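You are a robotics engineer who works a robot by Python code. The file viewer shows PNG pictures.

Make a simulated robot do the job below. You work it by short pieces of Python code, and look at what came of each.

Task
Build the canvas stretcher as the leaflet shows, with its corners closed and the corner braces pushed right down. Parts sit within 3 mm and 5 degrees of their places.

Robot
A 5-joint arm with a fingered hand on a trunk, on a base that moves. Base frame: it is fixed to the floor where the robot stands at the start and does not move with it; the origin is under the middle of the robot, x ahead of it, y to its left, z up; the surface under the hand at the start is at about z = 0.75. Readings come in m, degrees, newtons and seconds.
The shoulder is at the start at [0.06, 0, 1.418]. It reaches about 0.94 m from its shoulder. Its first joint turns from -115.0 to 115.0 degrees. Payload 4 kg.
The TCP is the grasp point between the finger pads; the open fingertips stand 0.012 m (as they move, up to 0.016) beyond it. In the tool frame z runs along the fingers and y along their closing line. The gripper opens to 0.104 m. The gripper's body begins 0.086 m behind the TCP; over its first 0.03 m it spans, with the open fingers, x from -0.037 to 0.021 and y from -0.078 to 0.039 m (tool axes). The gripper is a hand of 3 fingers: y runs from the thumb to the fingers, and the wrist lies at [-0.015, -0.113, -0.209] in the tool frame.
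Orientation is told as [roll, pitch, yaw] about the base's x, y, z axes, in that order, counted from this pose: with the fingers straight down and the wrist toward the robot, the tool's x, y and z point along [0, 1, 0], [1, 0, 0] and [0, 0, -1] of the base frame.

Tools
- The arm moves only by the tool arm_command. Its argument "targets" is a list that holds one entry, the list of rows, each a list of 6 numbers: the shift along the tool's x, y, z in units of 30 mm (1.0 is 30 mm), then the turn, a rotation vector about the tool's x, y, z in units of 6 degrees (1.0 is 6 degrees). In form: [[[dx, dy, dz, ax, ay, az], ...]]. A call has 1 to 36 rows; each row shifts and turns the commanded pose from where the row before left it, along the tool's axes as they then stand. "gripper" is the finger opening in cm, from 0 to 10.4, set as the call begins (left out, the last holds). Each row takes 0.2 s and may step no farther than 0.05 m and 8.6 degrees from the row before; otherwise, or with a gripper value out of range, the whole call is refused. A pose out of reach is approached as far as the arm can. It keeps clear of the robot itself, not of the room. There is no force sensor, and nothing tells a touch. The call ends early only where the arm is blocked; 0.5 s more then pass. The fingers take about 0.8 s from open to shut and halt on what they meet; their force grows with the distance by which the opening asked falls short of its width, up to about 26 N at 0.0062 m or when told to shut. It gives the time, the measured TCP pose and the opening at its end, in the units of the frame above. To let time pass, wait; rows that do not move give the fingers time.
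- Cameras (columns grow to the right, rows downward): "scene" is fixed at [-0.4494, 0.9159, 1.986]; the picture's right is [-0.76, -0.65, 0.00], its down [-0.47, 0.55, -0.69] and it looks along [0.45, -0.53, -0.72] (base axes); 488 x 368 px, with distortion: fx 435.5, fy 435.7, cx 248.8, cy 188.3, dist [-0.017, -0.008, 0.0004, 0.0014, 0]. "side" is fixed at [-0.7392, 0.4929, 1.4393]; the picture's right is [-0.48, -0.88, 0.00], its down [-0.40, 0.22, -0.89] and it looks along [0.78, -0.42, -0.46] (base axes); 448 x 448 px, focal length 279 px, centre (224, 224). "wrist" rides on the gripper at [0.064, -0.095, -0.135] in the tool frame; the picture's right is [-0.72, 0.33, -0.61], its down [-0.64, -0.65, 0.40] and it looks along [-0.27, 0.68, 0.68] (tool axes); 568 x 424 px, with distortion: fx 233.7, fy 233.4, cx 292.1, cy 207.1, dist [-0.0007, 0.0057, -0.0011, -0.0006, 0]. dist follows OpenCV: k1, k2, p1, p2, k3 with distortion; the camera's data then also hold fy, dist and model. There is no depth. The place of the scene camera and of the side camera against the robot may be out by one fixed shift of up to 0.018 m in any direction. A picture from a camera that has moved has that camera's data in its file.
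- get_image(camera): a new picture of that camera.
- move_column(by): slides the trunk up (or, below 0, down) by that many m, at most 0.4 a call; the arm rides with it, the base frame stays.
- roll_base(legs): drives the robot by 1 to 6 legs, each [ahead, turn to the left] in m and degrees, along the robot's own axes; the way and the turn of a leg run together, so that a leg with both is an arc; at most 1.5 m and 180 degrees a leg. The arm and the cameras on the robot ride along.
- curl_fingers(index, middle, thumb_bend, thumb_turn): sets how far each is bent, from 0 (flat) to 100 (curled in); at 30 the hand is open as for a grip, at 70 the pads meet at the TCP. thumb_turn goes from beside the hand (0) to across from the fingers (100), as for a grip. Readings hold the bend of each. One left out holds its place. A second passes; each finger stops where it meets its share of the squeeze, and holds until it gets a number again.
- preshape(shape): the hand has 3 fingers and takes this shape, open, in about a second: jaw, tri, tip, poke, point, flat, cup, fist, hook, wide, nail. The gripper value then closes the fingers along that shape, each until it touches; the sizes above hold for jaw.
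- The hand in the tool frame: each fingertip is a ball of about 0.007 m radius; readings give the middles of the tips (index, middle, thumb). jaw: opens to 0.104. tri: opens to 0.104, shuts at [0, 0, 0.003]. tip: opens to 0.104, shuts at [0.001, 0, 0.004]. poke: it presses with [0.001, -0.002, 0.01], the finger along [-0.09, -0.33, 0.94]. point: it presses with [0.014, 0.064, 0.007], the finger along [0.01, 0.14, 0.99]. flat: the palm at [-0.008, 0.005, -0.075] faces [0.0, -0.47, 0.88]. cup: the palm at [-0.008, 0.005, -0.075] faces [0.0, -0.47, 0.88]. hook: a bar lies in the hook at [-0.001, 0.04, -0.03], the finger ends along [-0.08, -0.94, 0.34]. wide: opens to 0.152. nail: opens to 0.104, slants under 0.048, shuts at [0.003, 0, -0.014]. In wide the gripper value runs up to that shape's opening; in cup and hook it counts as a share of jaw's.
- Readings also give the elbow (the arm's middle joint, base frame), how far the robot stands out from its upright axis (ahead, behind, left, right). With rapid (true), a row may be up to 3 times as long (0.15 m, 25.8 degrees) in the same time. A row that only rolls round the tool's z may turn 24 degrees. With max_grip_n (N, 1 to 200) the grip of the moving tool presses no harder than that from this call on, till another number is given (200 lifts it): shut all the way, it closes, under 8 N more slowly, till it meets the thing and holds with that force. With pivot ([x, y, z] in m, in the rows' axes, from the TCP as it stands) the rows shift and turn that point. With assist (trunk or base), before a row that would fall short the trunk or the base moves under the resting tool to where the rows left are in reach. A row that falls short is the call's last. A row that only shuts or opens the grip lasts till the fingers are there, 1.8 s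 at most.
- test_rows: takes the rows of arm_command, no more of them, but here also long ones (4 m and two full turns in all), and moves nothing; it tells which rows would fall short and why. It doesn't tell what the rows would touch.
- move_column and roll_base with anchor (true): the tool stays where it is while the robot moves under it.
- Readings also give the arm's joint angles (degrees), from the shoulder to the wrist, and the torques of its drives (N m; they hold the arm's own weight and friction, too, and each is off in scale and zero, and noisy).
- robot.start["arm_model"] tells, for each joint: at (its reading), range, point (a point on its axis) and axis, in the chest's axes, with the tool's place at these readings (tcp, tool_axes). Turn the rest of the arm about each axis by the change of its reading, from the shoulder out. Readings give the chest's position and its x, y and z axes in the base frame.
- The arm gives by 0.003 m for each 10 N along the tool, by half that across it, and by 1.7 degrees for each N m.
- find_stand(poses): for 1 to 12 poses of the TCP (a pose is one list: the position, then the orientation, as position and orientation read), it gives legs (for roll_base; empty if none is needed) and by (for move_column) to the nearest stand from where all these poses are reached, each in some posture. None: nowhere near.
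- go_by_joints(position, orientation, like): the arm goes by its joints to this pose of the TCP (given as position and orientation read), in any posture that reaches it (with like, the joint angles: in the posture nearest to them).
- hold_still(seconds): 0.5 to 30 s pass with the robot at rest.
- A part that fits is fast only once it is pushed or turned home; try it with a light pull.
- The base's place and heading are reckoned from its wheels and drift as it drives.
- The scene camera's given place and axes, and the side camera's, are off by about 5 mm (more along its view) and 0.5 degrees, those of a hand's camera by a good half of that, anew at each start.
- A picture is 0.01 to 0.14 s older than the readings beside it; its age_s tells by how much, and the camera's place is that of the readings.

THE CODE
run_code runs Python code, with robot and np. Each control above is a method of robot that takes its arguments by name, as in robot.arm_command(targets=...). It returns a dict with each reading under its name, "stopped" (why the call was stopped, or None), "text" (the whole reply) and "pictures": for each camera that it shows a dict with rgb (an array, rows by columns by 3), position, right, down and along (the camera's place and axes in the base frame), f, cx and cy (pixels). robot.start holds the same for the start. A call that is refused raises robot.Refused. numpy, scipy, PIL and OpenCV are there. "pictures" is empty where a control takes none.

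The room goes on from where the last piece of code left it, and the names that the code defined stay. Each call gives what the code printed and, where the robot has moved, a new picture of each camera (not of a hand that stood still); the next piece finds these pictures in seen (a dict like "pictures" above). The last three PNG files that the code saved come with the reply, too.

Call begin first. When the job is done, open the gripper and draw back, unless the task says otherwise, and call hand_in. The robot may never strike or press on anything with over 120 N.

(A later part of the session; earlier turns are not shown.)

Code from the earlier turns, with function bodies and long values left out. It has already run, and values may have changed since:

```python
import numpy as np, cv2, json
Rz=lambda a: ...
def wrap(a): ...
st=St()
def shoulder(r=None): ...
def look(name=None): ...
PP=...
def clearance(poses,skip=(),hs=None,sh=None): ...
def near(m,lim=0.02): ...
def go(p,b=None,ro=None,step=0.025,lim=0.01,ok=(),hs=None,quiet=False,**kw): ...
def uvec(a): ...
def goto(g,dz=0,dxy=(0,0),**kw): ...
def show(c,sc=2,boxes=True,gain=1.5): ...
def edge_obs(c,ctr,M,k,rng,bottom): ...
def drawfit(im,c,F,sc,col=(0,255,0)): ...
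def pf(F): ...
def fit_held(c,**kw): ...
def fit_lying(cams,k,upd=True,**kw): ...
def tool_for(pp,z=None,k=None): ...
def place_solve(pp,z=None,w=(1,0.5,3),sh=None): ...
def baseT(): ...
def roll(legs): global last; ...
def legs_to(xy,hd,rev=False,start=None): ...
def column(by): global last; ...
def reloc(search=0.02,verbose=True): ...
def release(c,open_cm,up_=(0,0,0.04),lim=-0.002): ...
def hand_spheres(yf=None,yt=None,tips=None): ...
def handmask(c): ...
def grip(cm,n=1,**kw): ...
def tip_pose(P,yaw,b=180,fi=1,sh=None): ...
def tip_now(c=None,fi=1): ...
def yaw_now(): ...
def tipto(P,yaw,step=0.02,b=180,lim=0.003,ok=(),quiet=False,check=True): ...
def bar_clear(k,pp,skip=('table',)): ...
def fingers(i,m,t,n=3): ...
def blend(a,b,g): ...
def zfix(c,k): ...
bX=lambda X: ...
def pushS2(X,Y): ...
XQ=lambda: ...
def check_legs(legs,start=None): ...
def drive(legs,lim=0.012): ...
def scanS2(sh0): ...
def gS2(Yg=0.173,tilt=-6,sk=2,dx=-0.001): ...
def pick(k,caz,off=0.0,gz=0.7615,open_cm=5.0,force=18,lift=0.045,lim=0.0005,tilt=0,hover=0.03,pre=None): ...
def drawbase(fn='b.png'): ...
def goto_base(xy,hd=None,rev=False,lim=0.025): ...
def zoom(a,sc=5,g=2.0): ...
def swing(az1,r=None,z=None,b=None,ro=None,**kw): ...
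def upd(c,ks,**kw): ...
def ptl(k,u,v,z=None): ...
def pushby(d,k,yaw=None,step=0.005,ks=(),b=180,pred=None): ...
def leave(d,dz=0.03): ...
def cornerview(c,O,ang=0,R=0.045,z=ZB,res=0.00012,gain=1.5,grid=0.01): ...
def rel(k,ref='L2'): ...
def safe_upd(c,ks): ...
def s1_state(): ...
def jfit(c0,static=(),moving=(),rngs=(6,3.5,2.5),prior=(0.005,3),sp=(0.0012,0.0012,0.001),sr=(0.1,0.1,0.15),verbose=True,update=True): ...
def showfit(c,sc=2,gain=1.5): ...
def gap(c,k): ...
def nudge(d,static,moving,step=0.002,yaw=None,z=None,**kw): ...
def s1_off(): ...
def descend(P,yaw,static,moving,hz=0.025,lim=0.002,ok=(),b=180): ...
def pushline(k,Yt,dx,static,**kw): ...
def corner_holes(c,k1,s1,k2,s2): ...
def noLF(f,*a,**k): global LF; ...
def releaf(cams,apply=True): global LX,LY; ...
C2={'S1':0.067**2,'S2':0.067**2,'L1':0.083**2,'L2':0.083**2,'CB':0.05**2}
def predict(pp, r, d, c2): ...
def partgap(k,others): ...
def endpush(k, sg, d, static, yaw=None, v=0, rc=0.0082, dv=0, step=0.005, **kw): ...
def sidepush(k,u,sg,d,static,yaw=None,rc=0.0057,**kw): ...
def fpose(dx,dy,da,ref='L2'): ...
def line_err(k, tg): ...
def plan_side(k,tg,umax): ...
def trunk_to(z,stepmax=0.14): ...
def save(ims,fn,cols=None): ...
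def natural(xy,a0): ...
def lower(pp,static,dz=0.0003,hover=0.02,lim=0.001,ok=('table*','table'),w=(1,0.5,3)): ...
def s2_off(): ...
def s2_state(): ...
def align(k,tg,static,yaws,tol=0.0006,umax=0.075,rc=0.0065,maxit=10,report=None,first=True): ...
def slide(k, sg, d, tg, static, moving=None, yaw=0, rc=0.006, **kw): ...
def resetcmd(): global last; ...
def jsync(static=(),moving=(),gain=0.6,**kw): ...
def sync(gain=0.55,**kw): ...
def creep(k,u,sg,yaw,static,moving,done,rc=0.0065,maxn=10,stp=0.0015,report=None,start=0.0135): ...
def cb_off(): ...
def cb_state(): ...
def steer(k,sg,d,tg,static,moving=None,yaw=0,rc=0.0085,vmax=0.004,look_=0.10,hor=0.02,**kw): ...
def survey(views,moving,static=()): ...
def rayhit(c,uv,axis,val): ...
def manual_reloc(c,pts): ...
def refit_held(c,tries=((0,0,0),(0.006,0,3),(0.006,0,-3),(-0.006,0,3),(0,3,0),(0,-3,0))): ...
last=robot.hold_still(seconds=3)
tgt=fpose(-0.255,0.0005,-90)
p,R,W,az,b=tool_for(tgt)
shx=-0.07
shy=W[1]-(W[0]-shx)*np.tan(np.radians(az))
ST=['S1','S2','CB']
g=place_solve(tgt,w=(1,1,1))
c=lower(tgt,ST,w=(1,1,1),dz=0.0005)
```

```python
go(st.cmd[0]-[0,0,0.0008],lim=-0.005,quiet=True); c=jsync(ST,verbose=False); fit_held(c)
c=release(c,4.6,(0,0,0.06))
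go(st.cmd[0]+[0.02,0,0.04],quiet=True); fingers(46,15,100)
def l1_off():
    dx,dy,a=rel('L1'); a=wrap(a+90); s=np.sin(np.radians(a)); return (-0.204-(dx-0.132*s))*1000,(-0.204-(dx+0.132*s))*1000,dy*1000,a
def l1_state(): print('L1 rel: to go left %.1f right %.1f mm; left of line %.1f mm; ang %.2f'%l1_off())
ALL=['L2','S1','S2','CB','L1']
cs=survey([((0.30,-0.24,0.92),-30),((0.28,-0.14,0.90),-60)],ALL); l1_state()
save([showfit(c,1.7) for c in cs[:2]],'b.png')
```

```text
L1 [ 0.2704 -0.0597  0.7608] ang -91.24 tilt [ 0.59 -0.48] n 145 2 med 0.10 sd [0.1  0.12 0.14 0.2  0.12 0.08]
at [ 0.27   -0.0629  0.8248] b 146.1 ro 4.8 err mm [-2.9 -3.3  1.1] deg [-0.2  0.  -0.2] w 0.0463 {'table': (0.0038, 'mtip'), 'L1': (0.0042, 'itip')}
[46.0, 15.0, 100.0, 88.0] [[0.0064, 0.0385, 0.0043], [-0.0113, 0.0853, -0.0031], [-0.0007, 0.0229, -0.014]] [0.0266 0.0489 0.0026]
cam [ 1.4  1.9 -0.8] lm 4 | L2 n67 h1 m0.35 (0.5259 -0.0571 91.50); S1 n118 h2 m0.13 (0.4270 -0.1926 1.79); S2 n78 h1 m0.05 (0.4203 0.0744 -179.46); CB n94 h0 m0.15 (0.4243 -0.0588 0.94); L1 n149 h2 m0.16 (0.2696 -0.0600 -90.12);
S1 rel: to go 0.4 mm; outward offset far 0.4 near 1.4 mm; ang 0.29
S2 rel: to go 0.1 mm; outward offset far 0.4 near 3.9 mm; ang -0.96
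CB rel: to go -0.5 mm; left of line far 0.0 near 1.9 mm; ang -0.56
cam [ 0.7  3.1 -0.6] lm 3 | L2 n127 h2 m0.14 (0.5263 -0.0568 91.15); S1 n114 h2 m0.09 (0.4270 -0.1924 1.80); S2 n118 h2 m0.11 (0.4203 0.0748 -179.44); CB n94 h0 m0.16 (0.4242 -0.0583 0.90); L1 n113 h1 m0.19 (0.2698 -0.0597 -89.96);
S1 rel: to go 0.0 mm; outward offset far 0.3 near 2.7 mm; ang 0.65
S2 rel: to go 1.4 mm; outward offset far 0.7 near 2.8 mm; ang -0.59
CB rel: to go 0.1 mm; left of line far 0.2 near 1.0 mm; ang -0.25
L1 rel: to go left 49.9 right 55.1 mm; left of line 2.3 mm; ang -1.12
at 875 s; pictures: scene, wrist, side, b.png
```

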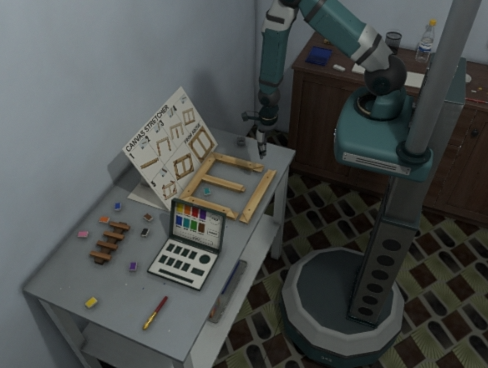

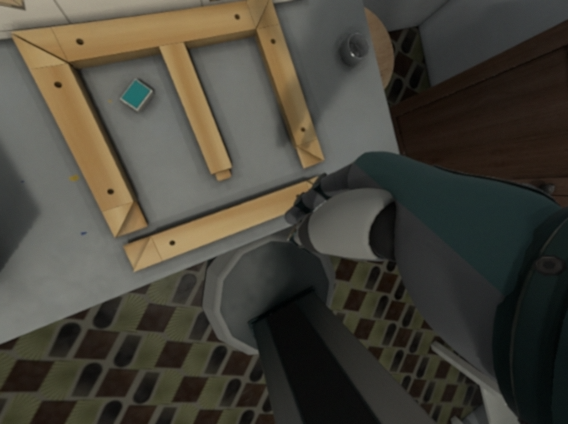

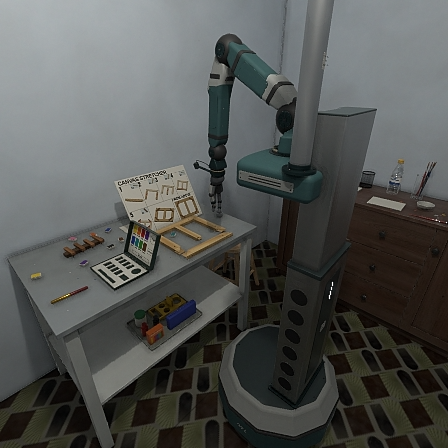

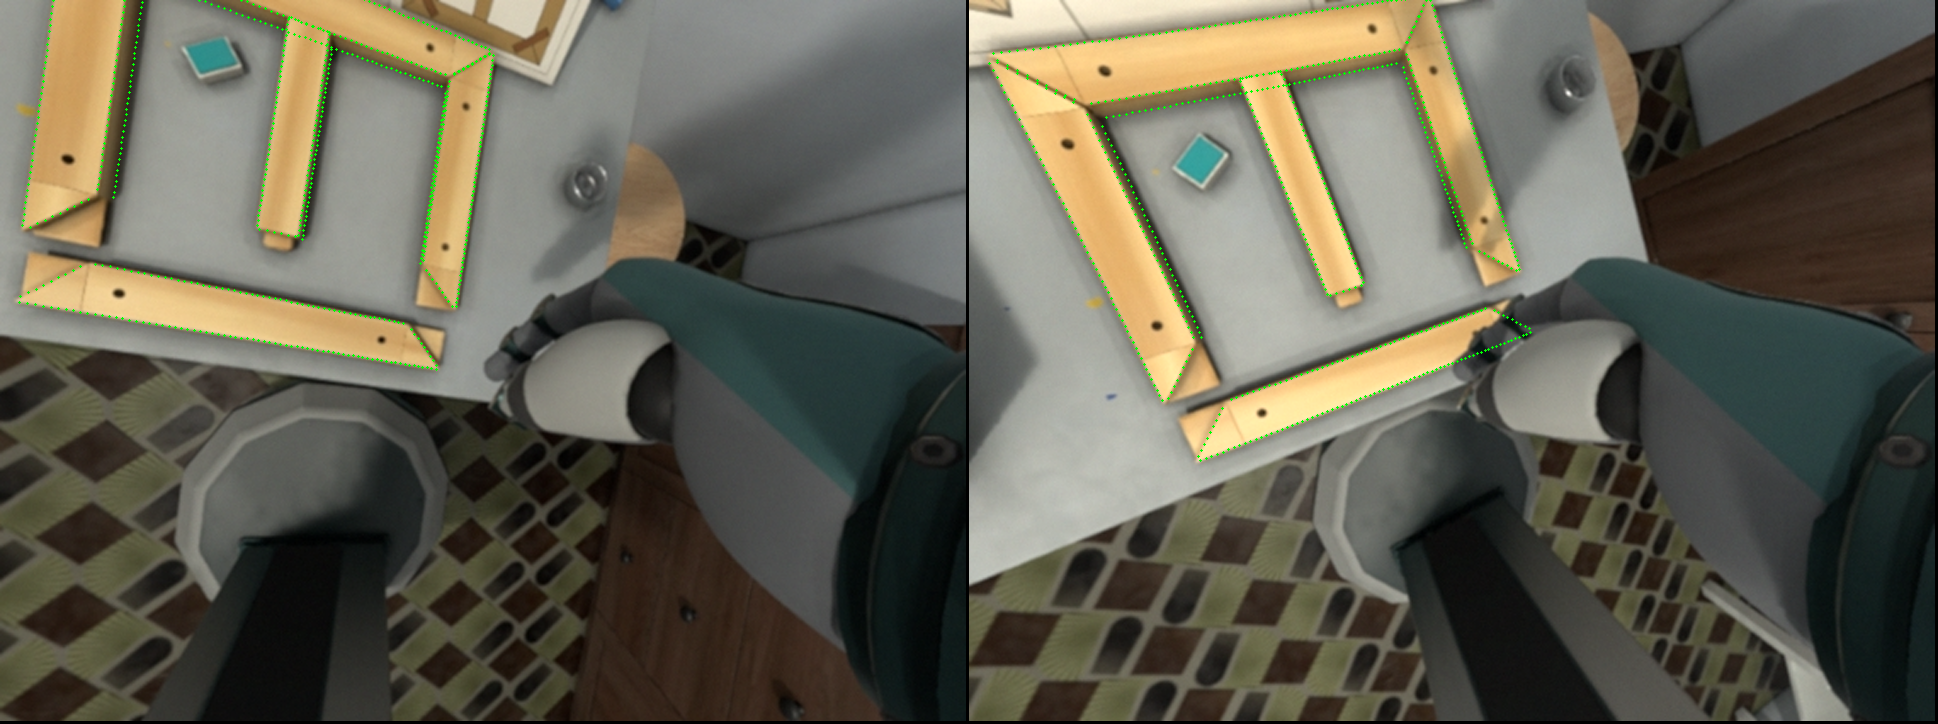

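```python
def l1_push(d,static,moving=None,umax=0.05,rc=0.0065,yaw=-85,hor=0.008,**kw):
    L,R,_,a=l1_off(); u=float(np.clip(C2['L1']*np.radians(-a)/hor,-umax,umax))   # +u is the right-hand end
    x,y,an=PP['L1']; tl=Rz(an).T@(tip_now()-[x,y,0])
    if abs(u-tl[0])<0.006: u=tl[0]
    else:
        tipto(ptl('L1',tl[0],tl[1]-0.003),yaw,0.004,check=False,quiet=True); tipto(ptl('L1',u,min(tl[1],-0.018-rc)-0.003),yaw,0.01,check=False,quiet=True); jsync(static,moving or ['L1'],verbose=False)
    new=list(PP['L1'])
    for _ in range(4): new=predict(new,(u,0),(0,d/4),C2['L1'])
    PP['L1']=new; tipto(ptl('L1',u,-0.018-rc),yaw,0.002,check=False,quiet=True); c=jsync(static,moving or ['L1'],**kw)
    print('   u %.3f'%u,'tip in part',gap(c,'L1'),'bend',last['bend'][1]); l1_state()
    if c.get('bad'): raise RuntimeError('look!')
    return c
ST=['L2','S1','S2','CB']
c=descend(ptl('L1',0.012,-0.031),-85,ST,['L1']); l1_state()
for i in range(5):
    L,R,_,a=l1_off(); d=min(0.005,(min(L,R)-39.5)/1000)
    if d<0.001: break
    c=l1_push(d,ST,hor=0.012,verbose=False)
save([showfit(c)],'b.png')
```

```text
cam [2.  1.9 0.2] lm 2 | L2 n0 h0 m9.00; S1 n22 h0 m0.05; S2 n58 h1 m0.06; CB n54 h0 m0.06; L1 n123 h2 m0.13 (0.2695 -0.0597 -90.13);
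tip at [ 0.2387 -0.0721  0.7594] [ 12.4 -30.8   8.7]
L1 rel: to go left 49.9 right 55.8 mm; left of line 2.3 mm; ang -1.28
   u 0.012 tip in part [ 11.4 -24.    9.2] bend 15.0
L1 rel: to go left 48.8 right 48.5 mm; left of line 2.1 mm; ang 0.06
   u -0.001 tip in part [ -0.5 -24.    9. ] bend 15.0
L1 rel: to go left 46.2 right 44.8 mm; left of line 2.4 mm; ang 0.31
   u -0.000 tip in part [ -0.4 -24.2   8.9] bend 15.0
L1 rel: to go left 41.6 right 39.5 mm; left of line 2.7 mm; ang 0.46
at 885 s; pictures: scene, wrist, side, b.png
```

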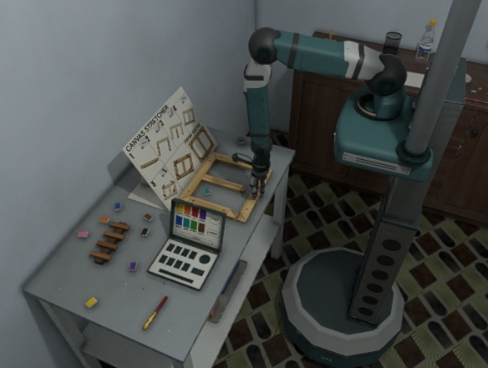

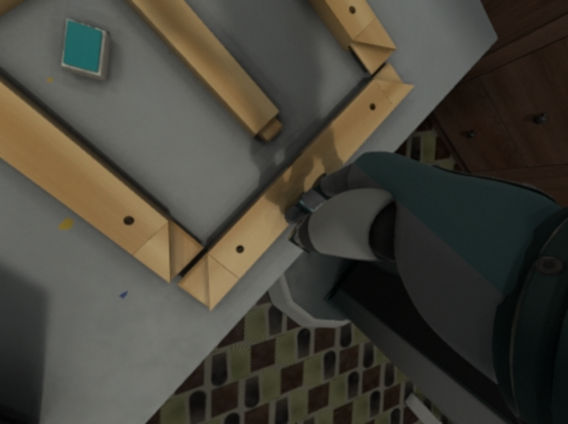

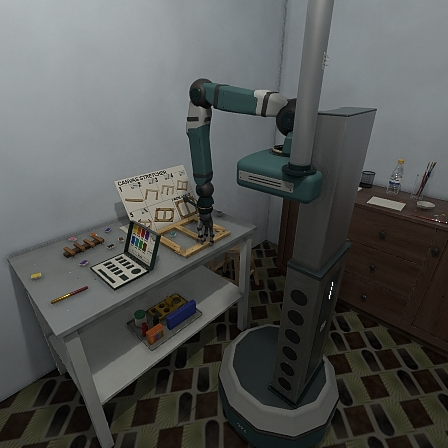

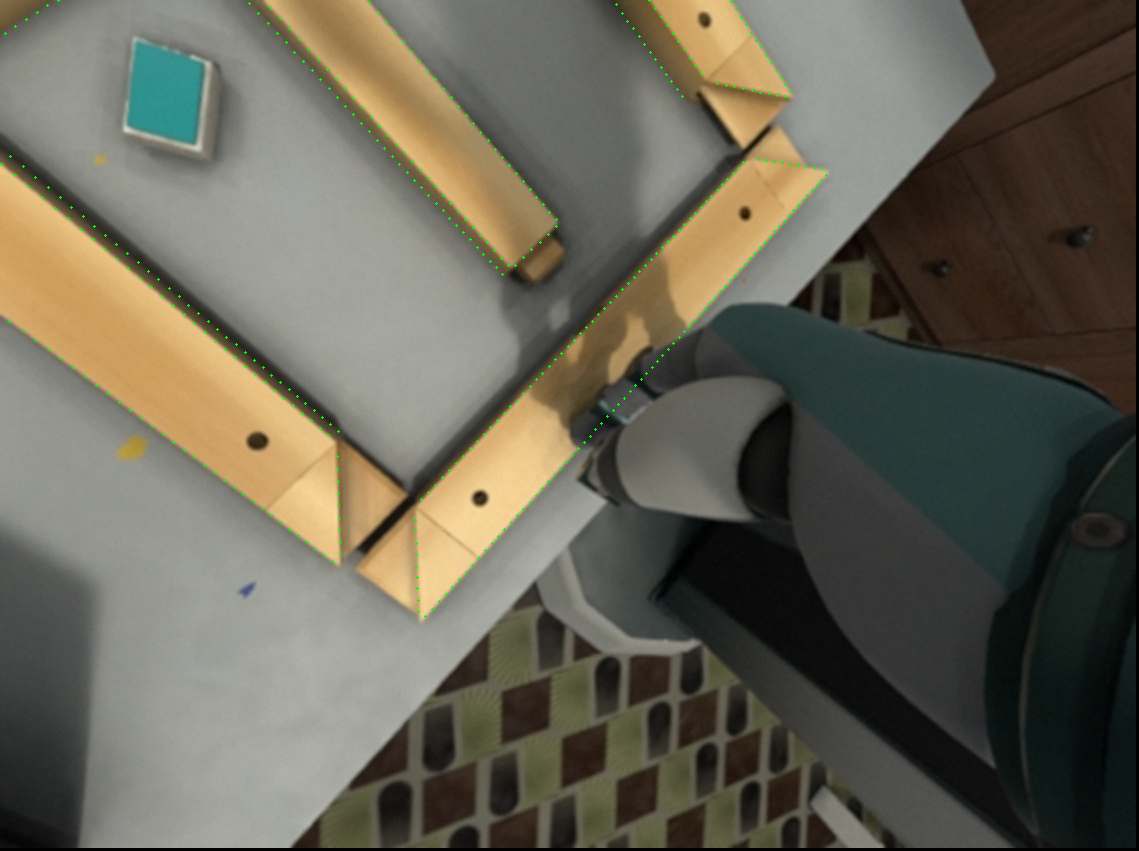

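```python
leave((-0.005,0),0.025)
c=descend(ptl('L1',-0.164,0),-80,ST,['L1']); l1_state(); print(near(clearance([st.cmd]),0.04))
n=uvec(PP['L1'][2])
for i in range(9):
    g0=-gap(c,'L1')[0]/1000-0.15-0.0085
    c=nudge(n[:2]*(max(g0-0.001,0.001) if i==0 else 0.001),ST,['L1'],yaw=-80,verbose=False); l1_state()
    if l1_off()[2]<1.2: break
leave(-n*0.005,0.025)
c=descend(ptl('L1',-0.004,-0.031),-85,ST,['L1']); l1_state()
save([cornerview(c,(0.305,0.073),R=0.035,res=0.00011),cornerview(c,(0.32,-0.06),R=0.035,res=0.00011),cornerview(c,(0.305,-0.193),R=0.035,res=0.00011)],'b.png')
```

```text
cam [ 1.4  3.  -0.4] lm 1 | L2 n0 h0 m9.00; S1 n0 h0 m9.00; S2 n70 h1 m0.12; CB n24 h0 m0.10; L1 n122 h1 m0.07 (0.2817 -0.0591 -88.47);
tip at [0.2764 0.1049 0.7596] [-164.    -0.9    8.9]
L1 rel: to go left 41.6 right 39.8 mm; left of line 2.7 mm; ang 0.38
{'table': (0.0023, 'mtip'), 'L1': (0.007, 'mdip'), 'lid': (0.0146, 'tbase'), 'S2': (0.0184, 'mdip')}
   tip [0.2773 0.0999 0.7591] in part [-159.2   -0.2    8.4] bend [46.0, 15.0, 100.0, 89.0]
L1 rel: to go left 41.5 right 39.9 mm; left of line 2.5 mm; ang 0.33
   tip [0.277  0.0989 0.7602] in part [-158.2   -0.4    9.5] bend [46.0, 15.0, 100.0, 89.0]
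L1 rel: to go left 41.5 right 39.9 mm; left of line 2.5 mm; ang 0.35
   tip [0.2765 0.0978 0.7603] in part [-156.9   -0.9    9.6] bend [46.0, 15.0, 100.0, 89.0]
L1 rel: to go left 41.6 right 40.0 mm; left of line 2.7 mm; ang 0.35
   tip [0.277  0.0969 0.7603] in part [-157.3   -0.8    9.6] bend [46.0, 15.0, 100.0, 89.0]
L1 rel: to go left 41.2 right 40.1 mm; left of line 1.4 mm; ang 0.24
   tip [0.2775 0.0961 0.7611] in part [-158.4   -0.8   10.4] bend [46.0, 15.0, 100.0, 89.0]
L1 rel: to go left 40.9 right 40.3 mm; left of line -0.4 mm; ang 0.14
cam [2.7 3.1 0.1] lm 3 | L2 n0 h0 m9.00; S1 n26 h0 m0.07; S2 n69 h1 m0.07; CB n57 h0 m0.07; L1 n125 h2 m0.12 (0.2819 -0.0623 -88.68);
tip at [ 0.2513 -0.0591  0.7595] [ -3.8 -30.5   8.8]
L1 rel: to go left 40.9 right 40.1 mm; left of line -0.5 mm; ang 0.16
at 899 s; pictures: scene, wrist, side, b.png
```

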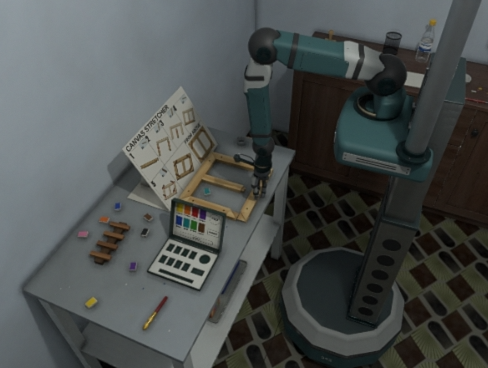

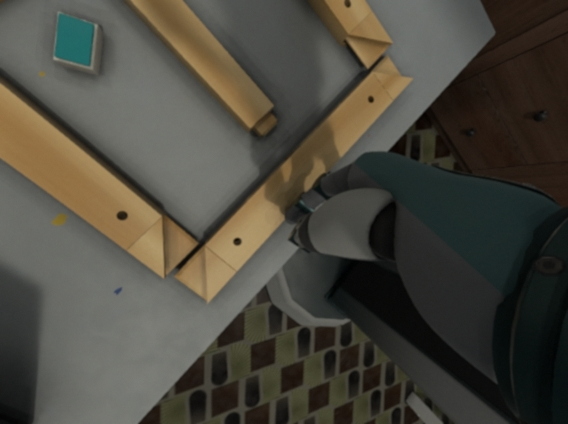

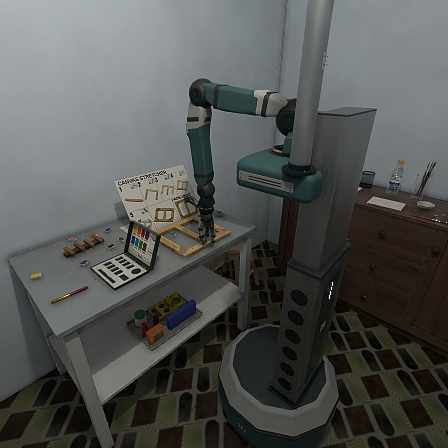

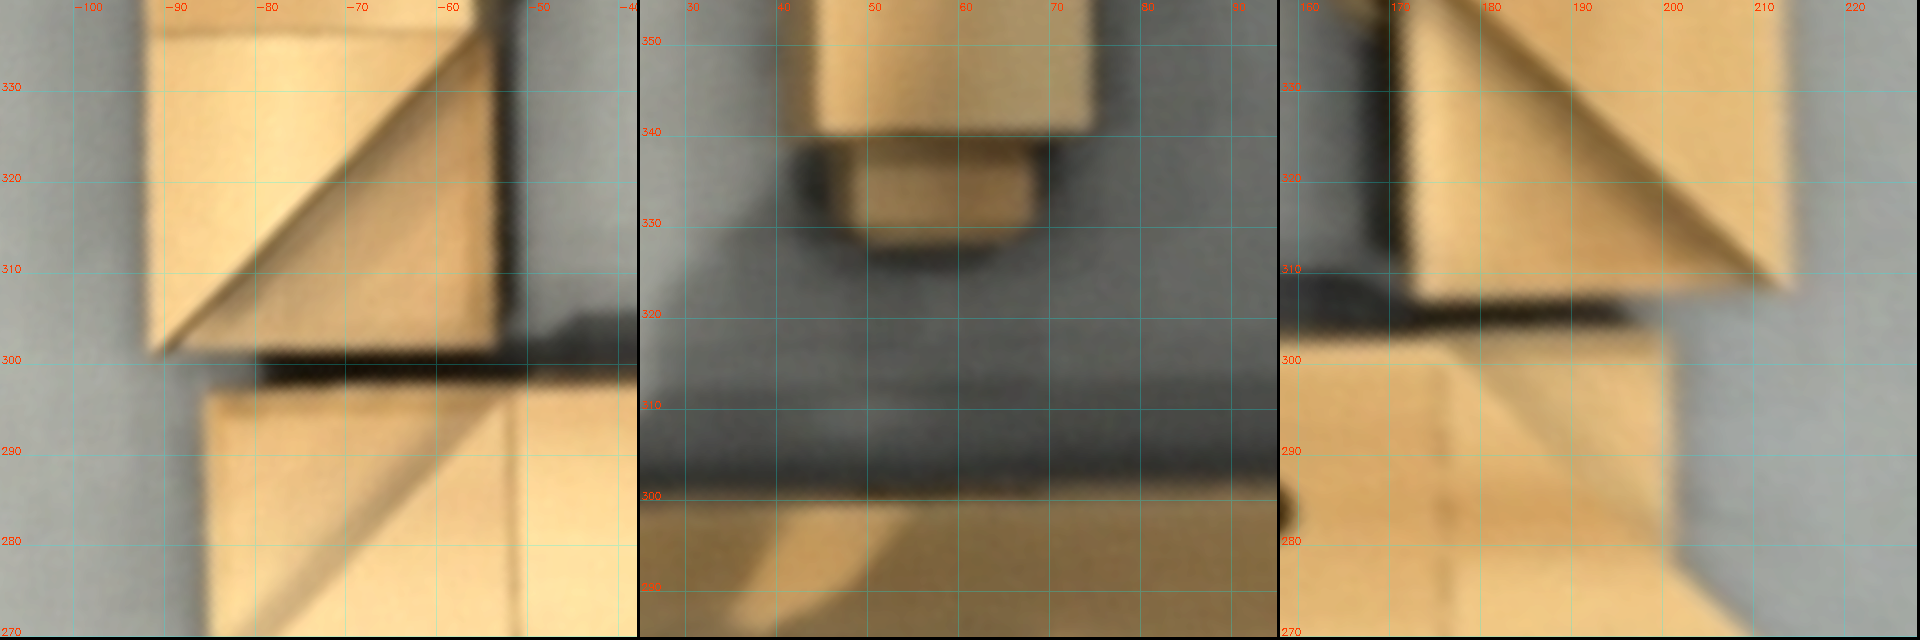

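```python
for i in range(12):
    L,R,_,a=l1_off(); m0=(L+R)/2
    if m0<7: break
    c=l1_push(0.004,['S1','S2'],['L1','CB'],hor=0.008,verbose=False); cb_state(); L,R,_,a=l1_off()
    if i>0 and m0-(L+R)/2<1.0: print('slow'); break
save([cornerview(c,(0.315,0.073),R=0.035,res=0.00011),cornerview(c,(0.33,-0.06),R=0.035,res=0.00011),cornerview(c,(0.315,-0.193),R=0.035,res=0.00011)],'b.png')
```

```text
u -0.004 tip in part [ -4.  -24.5   9.9] bend 15.0
L1 rel: to go left 35.7 right 35.8 mm; left of line -0.9 mm; ang -0.03
CB rel: to go -0.2 mm; left of line far 0.3 near 1.0 mm; ang -0.22
   u -0.004 tip in part [ -4.2 -24.3  10.9] bend 15.0
L1 rel: to go left 31.6 right 32.4 mm; left of line -1.2 mm; ang -0.16
CB rel: to go -0.3 mm; left of line far 0.4 near 1.0 mm; ang -0.19
   u 0.002 tip in part [  1.6 -24.4   8.1] bend 15.0
L1 rel: to go left 28.7 right 28.2 mm; left of line -1.2 mm; ang 0.10
CB rel: to go -0.5 mm; left of line far 0.3 near 1.0 mm; ang -0.21
   u 0.002 tip in part [  2.3 -24.4   9. ] bend 15.0
L1 rel: to go left 26.7 right 24.6 mm; left of line -1.2 mm; ang 0.46
CB rel: to go -0.5 mm; left of line far 0.4 near 1.0 mm; ang -0.19
   u -0.007 tip in part [ -6.3 -24.4  10. ] bend 15.0
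L1 rel: to go left 22.7 right 22.8 mm; left of line -1.3 mm; ang -0.03
CB rel: to go -0.3 mm; left of line far 0.4 near 1.0 mm; ang -0.19
   u 0.000 tip in part [  0.1 -24.3  10.3] bend 15.0
L1 rel: to go left 19.7 right 19.0 mm; left of line -1.5 mm; ang 0.16
CB rel: to go -0.6 mm; left of line far 0.3 near 1.0 mm; ang -0.20
   u 0.000 tip in part [  0.6 -24.3   9.2] bend 15.0
L1 rel: to go left 17.0 right 15.2 mm; left of line -1.6 mm; ang 0.38
CB rel: to go -0.4 mm; left of line far 0.3 near 1.0 mm; ang -0.21
   u -0.006 tip in part [ -5.7 -24.3   9.8] bend 15.0
L1 rel: to go left 12.8 right 12.8 mm; left of line -1.5 mm; ang 0.01
CB rel: to go -0.5 mm; left of line far 0.3 near 1.0 mm; ang -0.22
   u -0.006 tip in part [ -5.5 -23.6   8.7] bend 15.0
L1 rel: to go left 10.2 right 10.5 mm; left of line -1.2 mm; ang -0.07
CB rel: to go -1.7 mm; left of line far 0.5 near 1.4 mm; ang -0.28
   u 0.001 tip in part [  1.2 -27.1   9.4] bend 15.0
L1 rel: to go left 6.3 right 6.4 mm; left of line -1.2 mm; ang -0.04
CB rel: to go -1.6 mm; left of line far 0.5 near 1.6 mm; ang -0.34
at 915 s; pictures: scene, wrist, side, b.png
```

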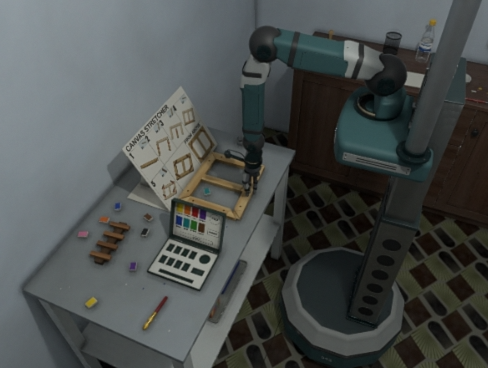

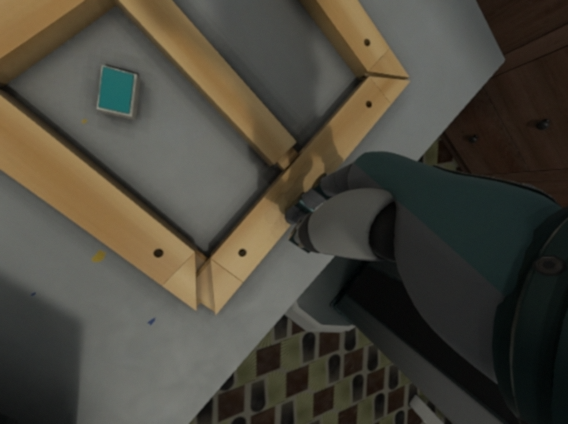

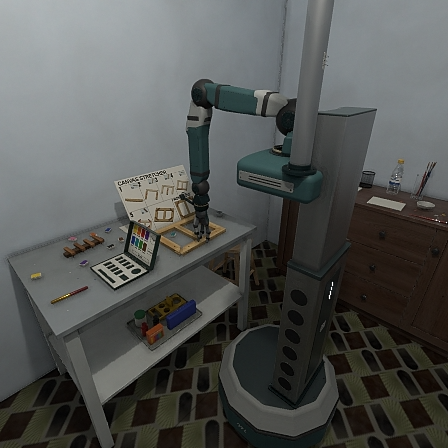

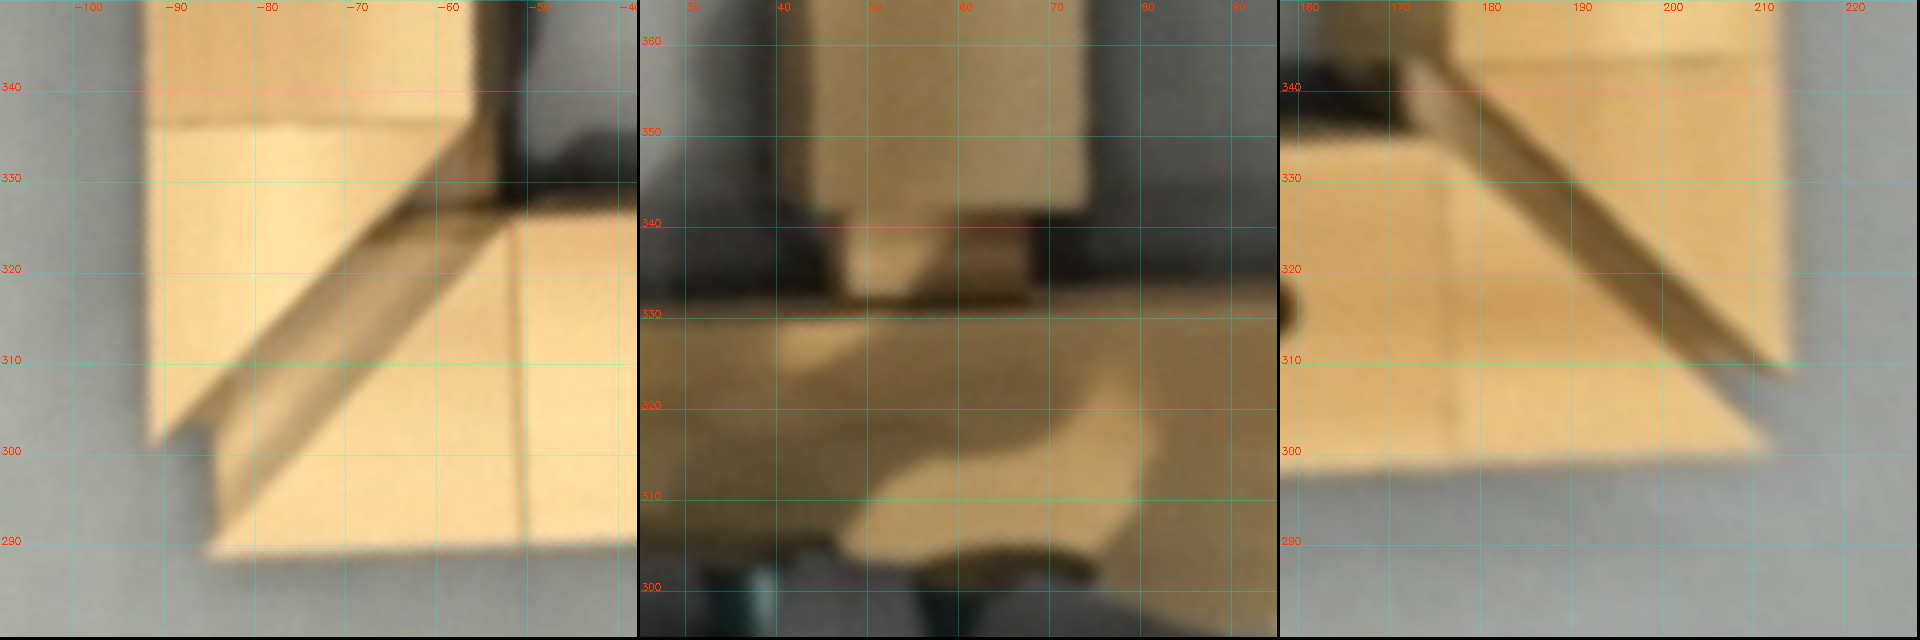

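```python
print(c['fit']['L1']['n'],c['fit']['L1']['med'],last['joint torques'],last['fingertips'],c['err'])
leave((-0.008,0),0.03)
o=fpose(-0.214,-0.0012,-90); PP['L1']=[float(v) for v in o]
cs=survey([((0.28,-0.14,0.90),-60),((0.32,-0.24,0.92),-30)],ALL); l1_state()
ca=noLF(jfit,look(),[],ALL,update=False); releaf([ca],False)
save([showfit(c,1.7) for c in cs[:2]],'b.png')
```

```text
97 0.8701422323141921 [-0.28, -18.99, -0.23, -1.56, -0.03, -0.39, -0.05] [[0.0064, 0.0385, 0.0043], [-0.0111, 0.084, -0.0028], [-0.0005, 0.0249, -0.0148]] [-2.086  -0.2492 -0.0786]
cam [ 0.8  1.7 -0.7] lm 3 | L2 n126 h2 m0.11 (0.5288 -0.0569 90.64); S1 n114 h2 m0.09 (0.4271 -0.1926 1.73); S2 n118 h2 m0.11 (0.4205 0.0746 -179.44); CB n94 h0 m0.15 (0.4266 -0.0578 0.62); L1 n149 h2 m0.18 (0.3140 -0.0628 -85.32);
S1 rel: to go 1.2 mm; outward offset far 0.6 near 4.4 mm; ang 1.09
S2 rel: to go 4.8 mm; outward offset far 0.6 near 0.9 mm; ang -0.08
CB rel: to go 0.1 mm; left of line far 0.2 near 0.3 mm; ang -0.02
cam [ 0.7  1.4 -1.7] lm 5 | L2 n84 h1 m0.29 (0.5276 -0.0567 90.54); S1 n117 h2 m0.10 (0.4265 -0.1921 1.75); S2 n87 h1 m0.05 (0.4202 0.0745 -179.55); CB n94 h0 m0.12 (0.4263 -0.0581 0.60); L1 n149 h2 m0.15 (0.3137 -0.0627 -85.37);
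S1 rel: to go 0.5 mm; outward offset far 0.2 near 4.5 mm; ang 1.21
S2 rel: to go 4.2 mm; outward offset far 0.1 near 0.4 mm; ang -0.08
CB rel: to go -0.7 mm; left of line far -0.3 near -0.5 mm; ang 0.06
L1 rel: to go left 19.4 right 0.6 mm; left of line -4.0 mm; ang 4.09
cam [ 1.   1.7 -0.3] lm 3 | L2 n84 h1 m0.13 (0.5286 -0.0562 90.68); S1 n117 h2 m0.15 (0.4273 -0.1926 1.85); S2 n87 h1 m0.04 (0.4203 0.0744 -179.40); CB n94 h0 m0.14 (0.4268 -0.0581 0.71); L1 n149 h2 m0.17 (0.3140 -0.0630 -85.26);
leaflet moved mm [ 1.96 -0.86] deg 0.08 n 2 med px 0.01
at 920 s; pictures: scene, wrist, side, b.png
```

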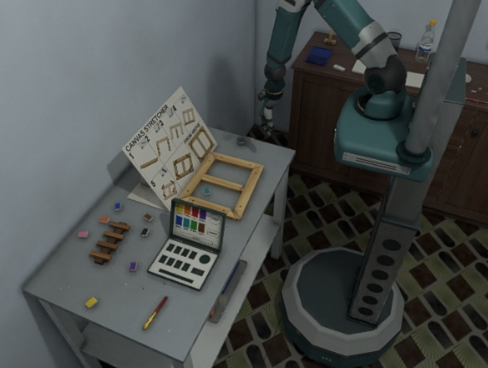

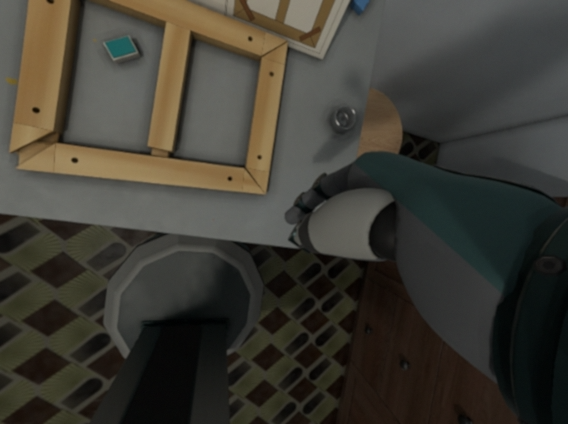

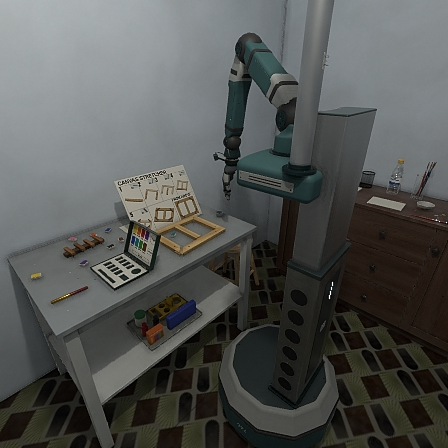

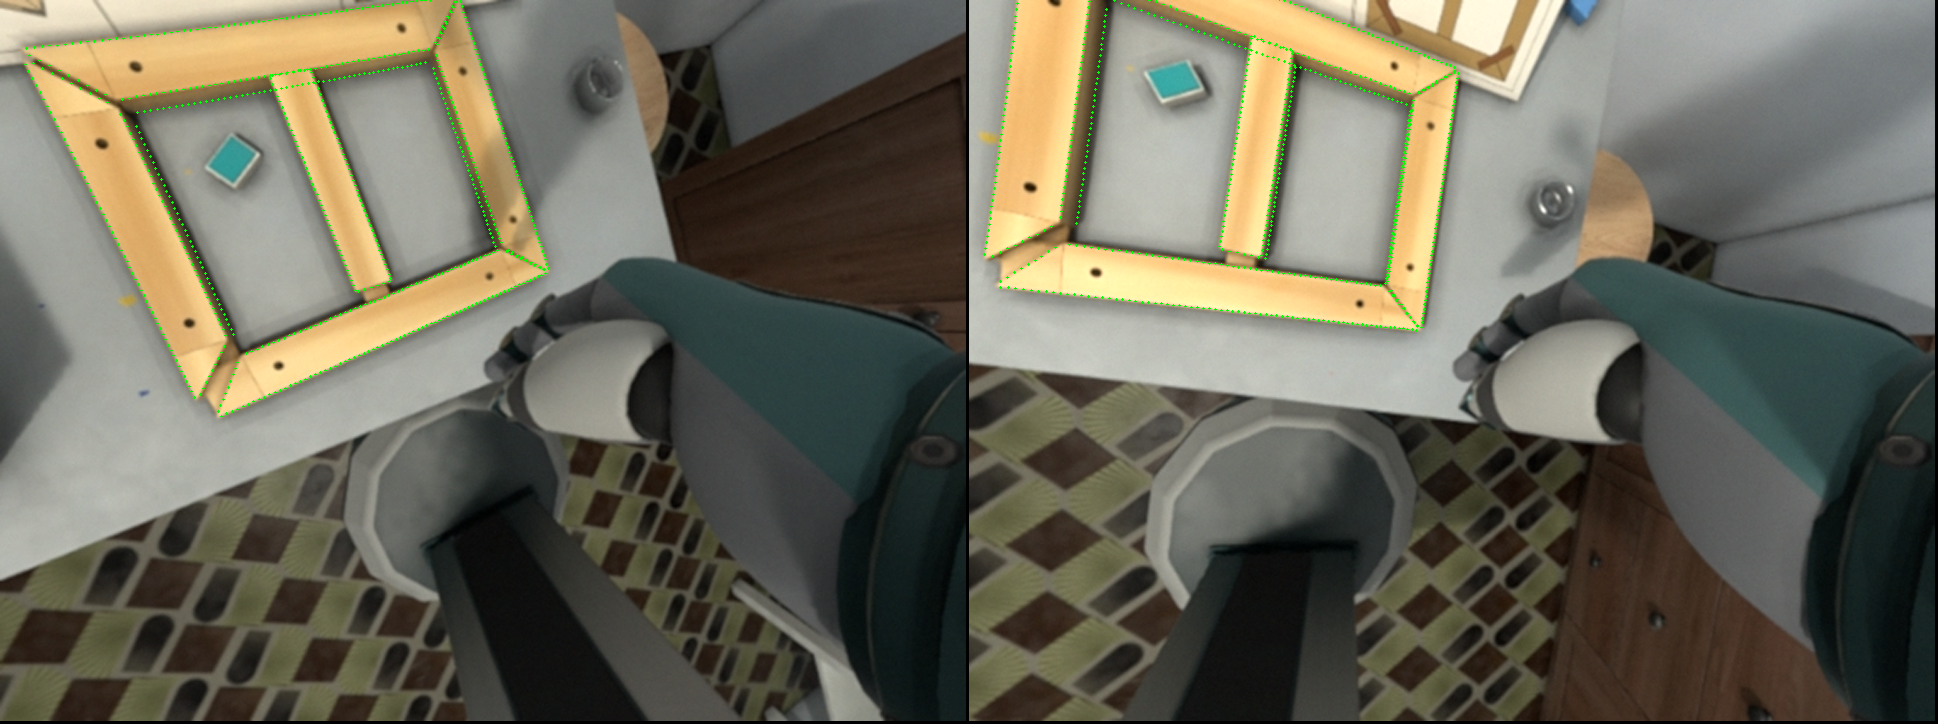

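```python
def rep(): s1_state(); l1_state(); cb_state()
def tenon_err():
    t=ptl('CB',-0.095,0); x,y,a=PP['L1']; d=Rz(a).T@(t-[x,y,0]); return -d[0]*1000,(d[1]-0.018)*1000   # tenon left of the mortise, tip short of the face
def rep(): s1_state(); l1_state(); print('   tenon left of mortise %.1f, short of face %.1f'%tenon_err())
rep()
c=creep('S1',-0.05,-1,-20,['L2'],['S1','L1','CB'],lambda:tenon_err()[0]<0.7,rc=0.006,report=rep,stp=0.001,maxn=10)
cs=survey([((0.32,-0.24,0.92),-30)],ALL); rep()
save([showfit(cs[0],1.7)],'b.png')
```

```text
S1 rel: to go 0.5 mm; outward offset far 0.2 near 4.5 mm; ang 1.21
L1 rel: to go left 19.4 right 0.6 mm; left of line -4.0 mm; ang 4.09
   tenon left of mortise 2.3, short of face -0.1
cam [ 3.2  1.3 -0.1] lm 1 | L2 n21 h0 m0.07; S1 n96 h1 m0.17 (0.4264 -0.1930 2.10); L1 n103 h1 m0.14 (0.3147 -0.0640 -85.25); CB n65 h0 m0.21 (0.4278 -0.0594 0.63);
tip at [ 0.3779 -0.2259  0.7592] [-49.7 -31.    8.5]
   tip [ 0.376  -0.2189  0.759 ] in part [-50.9 -24.4   8.3] bend [46.0, 15.0, 100.0, 89.0]
S1 rel: to go 0.8 mm; outward offset far 0.9 near 5.4 mm; ang 1.27
L1 rel: to go left 19.5 right 0.4 mm; left of line -4.9 mm; ang 4.15
   tenon left of mortise 2.1, short of face 0.3
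   tip [ 0.376  -0.2182  0.7602] in part [-51.8 -24.    9.5] bend [46.0, 15.0, 100.0, 89.0]
S1 rel: to go -0.1 mm; outward offset far 0.4 near 5.2 mm; ang 1.35
L1 rel: to go left 19.6 right 0.7 mm; left of line -5.1 mm; ang 4.12
   tenon left of mortise 2.0, short of face 0.4
   tip [ 0.3764 -0.2173  0.7603] in part [-51.2 -24.9   9.6] bend [46.0, 15.0, 100.0, 89.0]
S1 rel: to go -0.2 mm; outward offset far 0.4 near 2.8 mm; ang 0.68
L1 rel: to go left 19.7 right 1.0 mm; left of line -2.8 mm; ang 4.05
   tenon left of mortise -0.5, short of face 0.1
cam [ 1.7  1.3 -0.7] lm 5 | L2 n92 h1 m0.22 (0.5278 -0.0563 90.43); S1 n117 h2 m0.10 (0.4269 -0.1896 0.96); S2 n90 h1 m0.06 (0.4204 0.0747 -179.55); CB n94 h0 m0.15 (0.4263 -0.0578 0.56); L1 n148 h2 m0.14 (0.3138 -0.0599 -85.57);
S1 rel: to go -0.1 mm; outward offset far -0.5 near 1.4 mm; ang 0.53
S2 rel: to go 4.4 mm; outward offset far -0.1 near -0.2 mm; ang 0.02
CB rel: to go -0.6 mm; left of line far -0.5 near -1.0 mm; ang 0.13
S1 rel: to go -0.1 mm; outward offset far -0.5 near 1.4 mm; ang 0.53
L1 rel: to go left 19.2 right 0.8 mm; left of line -2.0 mm; ang 4.00
   tenon left of mortise -0.2, short of face -0.4
at 931 s; pictures: scene, wrist, side, b.png
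```

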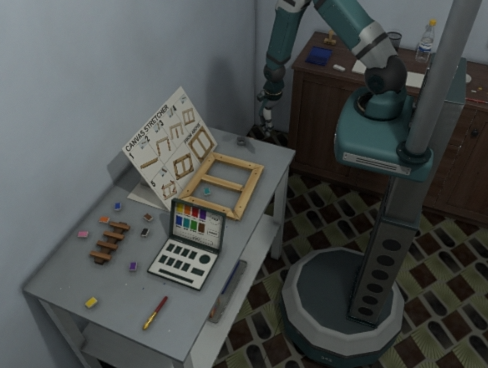

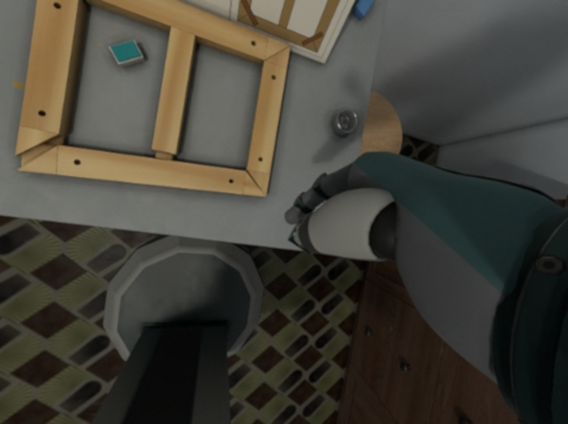

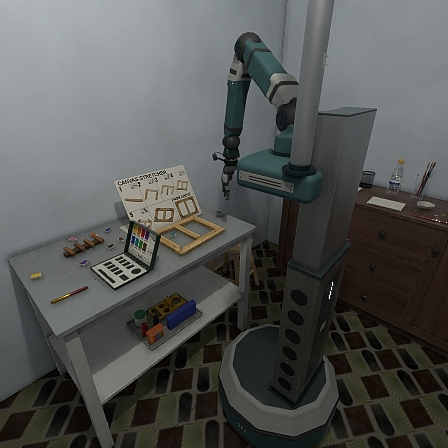

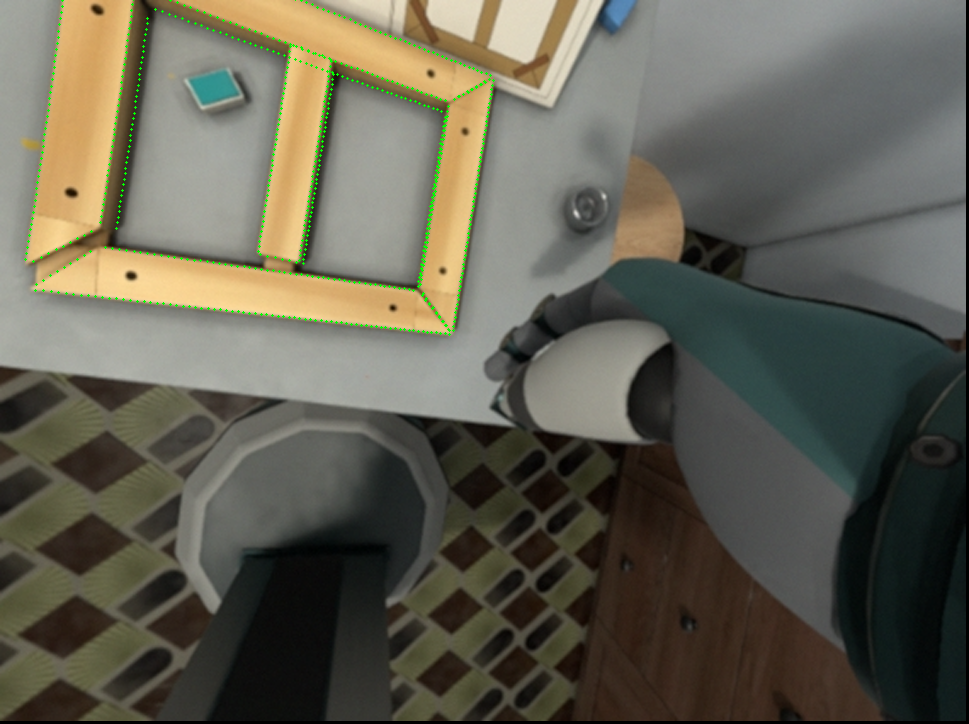

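```python
def rep(): l1_state(); s2_state(); print('   tenon left of mortise %.1f, short of face %.1f'%tenon_err(),'CB x %.4f'%PP['CB'][0])
c=descend(ptl('L1',-0.06,-0.031),-85,['S1'],['L1','CB','S2']); rep(); x0=PP['CB'][0]
for i in range(10):
    g0=-gap(c,'L1')[1]/1000-0.018-0.0063
    c=nudge(uvec(0.5)[:2]*(max(g0,0.001) if i==0 else 0.002),['S1'],['L1','CB','S2'],yaw=-85,verbose=False); rep()
    if PP['CB'][0]-x0>0.0009 or l1_off()[0]<2 or c['fit']['L1']['med']>0.4: break
save([showfit(c)],'b.png')
```

```text
cam [2.6 1.9 0.6] lm 3 | S1 n22 h0 m0.37; L1 n129 h2 m0.12 (0.3141 -0.0599 -85.52); CB n52 h0 m0.07 (0.4272 -0.0576 0.51); S2 n100 h2 m0.10 (0.4204 0.0747 -179.48);
tip at [ 0.2771 -0.0028  0.7599] [-59.8 -32.5   9.2]
L1 rel: to go left 19.0 right 0.4 mm; left of line -2.0 mm; ang 4.05
S2 rel: to go 4.4 mm; outward offset far 0.0 near -0.3 mm; ang 0.09
   tenon left of mortise 0.0, short of face 0.2 CB x 0.4272
   tip [ 0.2857 -0.0043  0.7599] in part [-57.9 -24.1   9.2] bend [46.0, 15.0, 100.0, 89.0]
L1 rel: to go left 19.0 right -0.1 mm; left of line -2.2 mm; ang 4.16
S2 rel: to go 4.4 mm; outward offset far 0.2 near -0.6 mm; ang 0.22
   tenon left of mortise -0.1, short of face 0.2 CB x 0.4274
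   tip [ 0.2874 -0.0027  0.7596] in part [-58.8 -24.    8.9] bend [46.0, 15.0, 100.0, 89.0]
L1 rel: to go left 16.3 right 0.4 mm; left of line -1.9 mm; ang 3.45
S2 rel: to go 4.4 mm; outward offset far 0.1 near -0.6 mm; ang 0.21
   tenon left of mortise -0.1, short of face -1.1 CB x 0.4272
   tip [ 0.289  -0.0032  0.7595] in part [-57.3 -24.1   8.8] bend [46.0, 15.0, 100.0, 89.0]
L1 rel: to go left 13.6 right 2.1 mm; left of line -1.3 mm; ang 2.50
S2 rel: to go 4.1 mm; outward offset far -0.2 near 0.3 mm; ang -0.13
   tenon left of mortise 0.4, short of face -2.1 CB x 0.4268
   tip [ 0.2915 -0.003   0.7603] in part [-56.9 -24.    9.6] bend [46.0, 15.0, 100.0, 89.0]
L1 rel: to go left 9.8 right 2.7 mm; left of line -1.1 mm; ang 1.56
S2 rel: to go 4.2 mm; outward offset far -0.2 near 0.2 mm; ang -0.10
   tenon left of mortise 0.5, short of face -3.6 CB x 0.4269
   tip [ 0.2935 -0.0021  0.7612] in part [-57.3 -24.1  10.5] bend [46.0, 15.0, 100.0, 89.0]
L1 rel: to go left 6.8 right 3.0 mm; left of line -1.0 mm; ang 0.82
S2 rel: to go 4.1 mm; outward offset far -0.2 near 0.2 mm; ang -0.11
   tenon left of mortise 0.5, short of face -5.1 CB x 0.4267
   tip [ 0.2953 -0.003   0.7594] in part [-55.4 -24.3   8.7] bend [46.0, 15.0, 100.0, 89.0]
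L1 rel: to go left 3.9 right 3.2 mm; left of line -0.2 mm; ang 0.16
S2 rel: to go 4.4 mm; outward offset far -0.2 near -0.4 mm; ang 0.03
   tenon left of mortise -0.3, short of face -6.5 CB x 0.4267
   tip [ 0.2973 -0.0028  0.7597] in part [-55.8 -24.9   9. ] bend [46.0, 15.0, 100.0, 89.0]
L1 rel: to go left 1.3 right 0.7 mm; left of line -0.5 mm; ang 0.11
S2 rel: to go 2.2 mm; outward offset far 0.2 near -0.5 mm; ang 0.18
   tenon left of mortise -0.2, short of face -8.9 CB x 0.4269
at 943 s; pictures: scene, wrist, side, b.png
```

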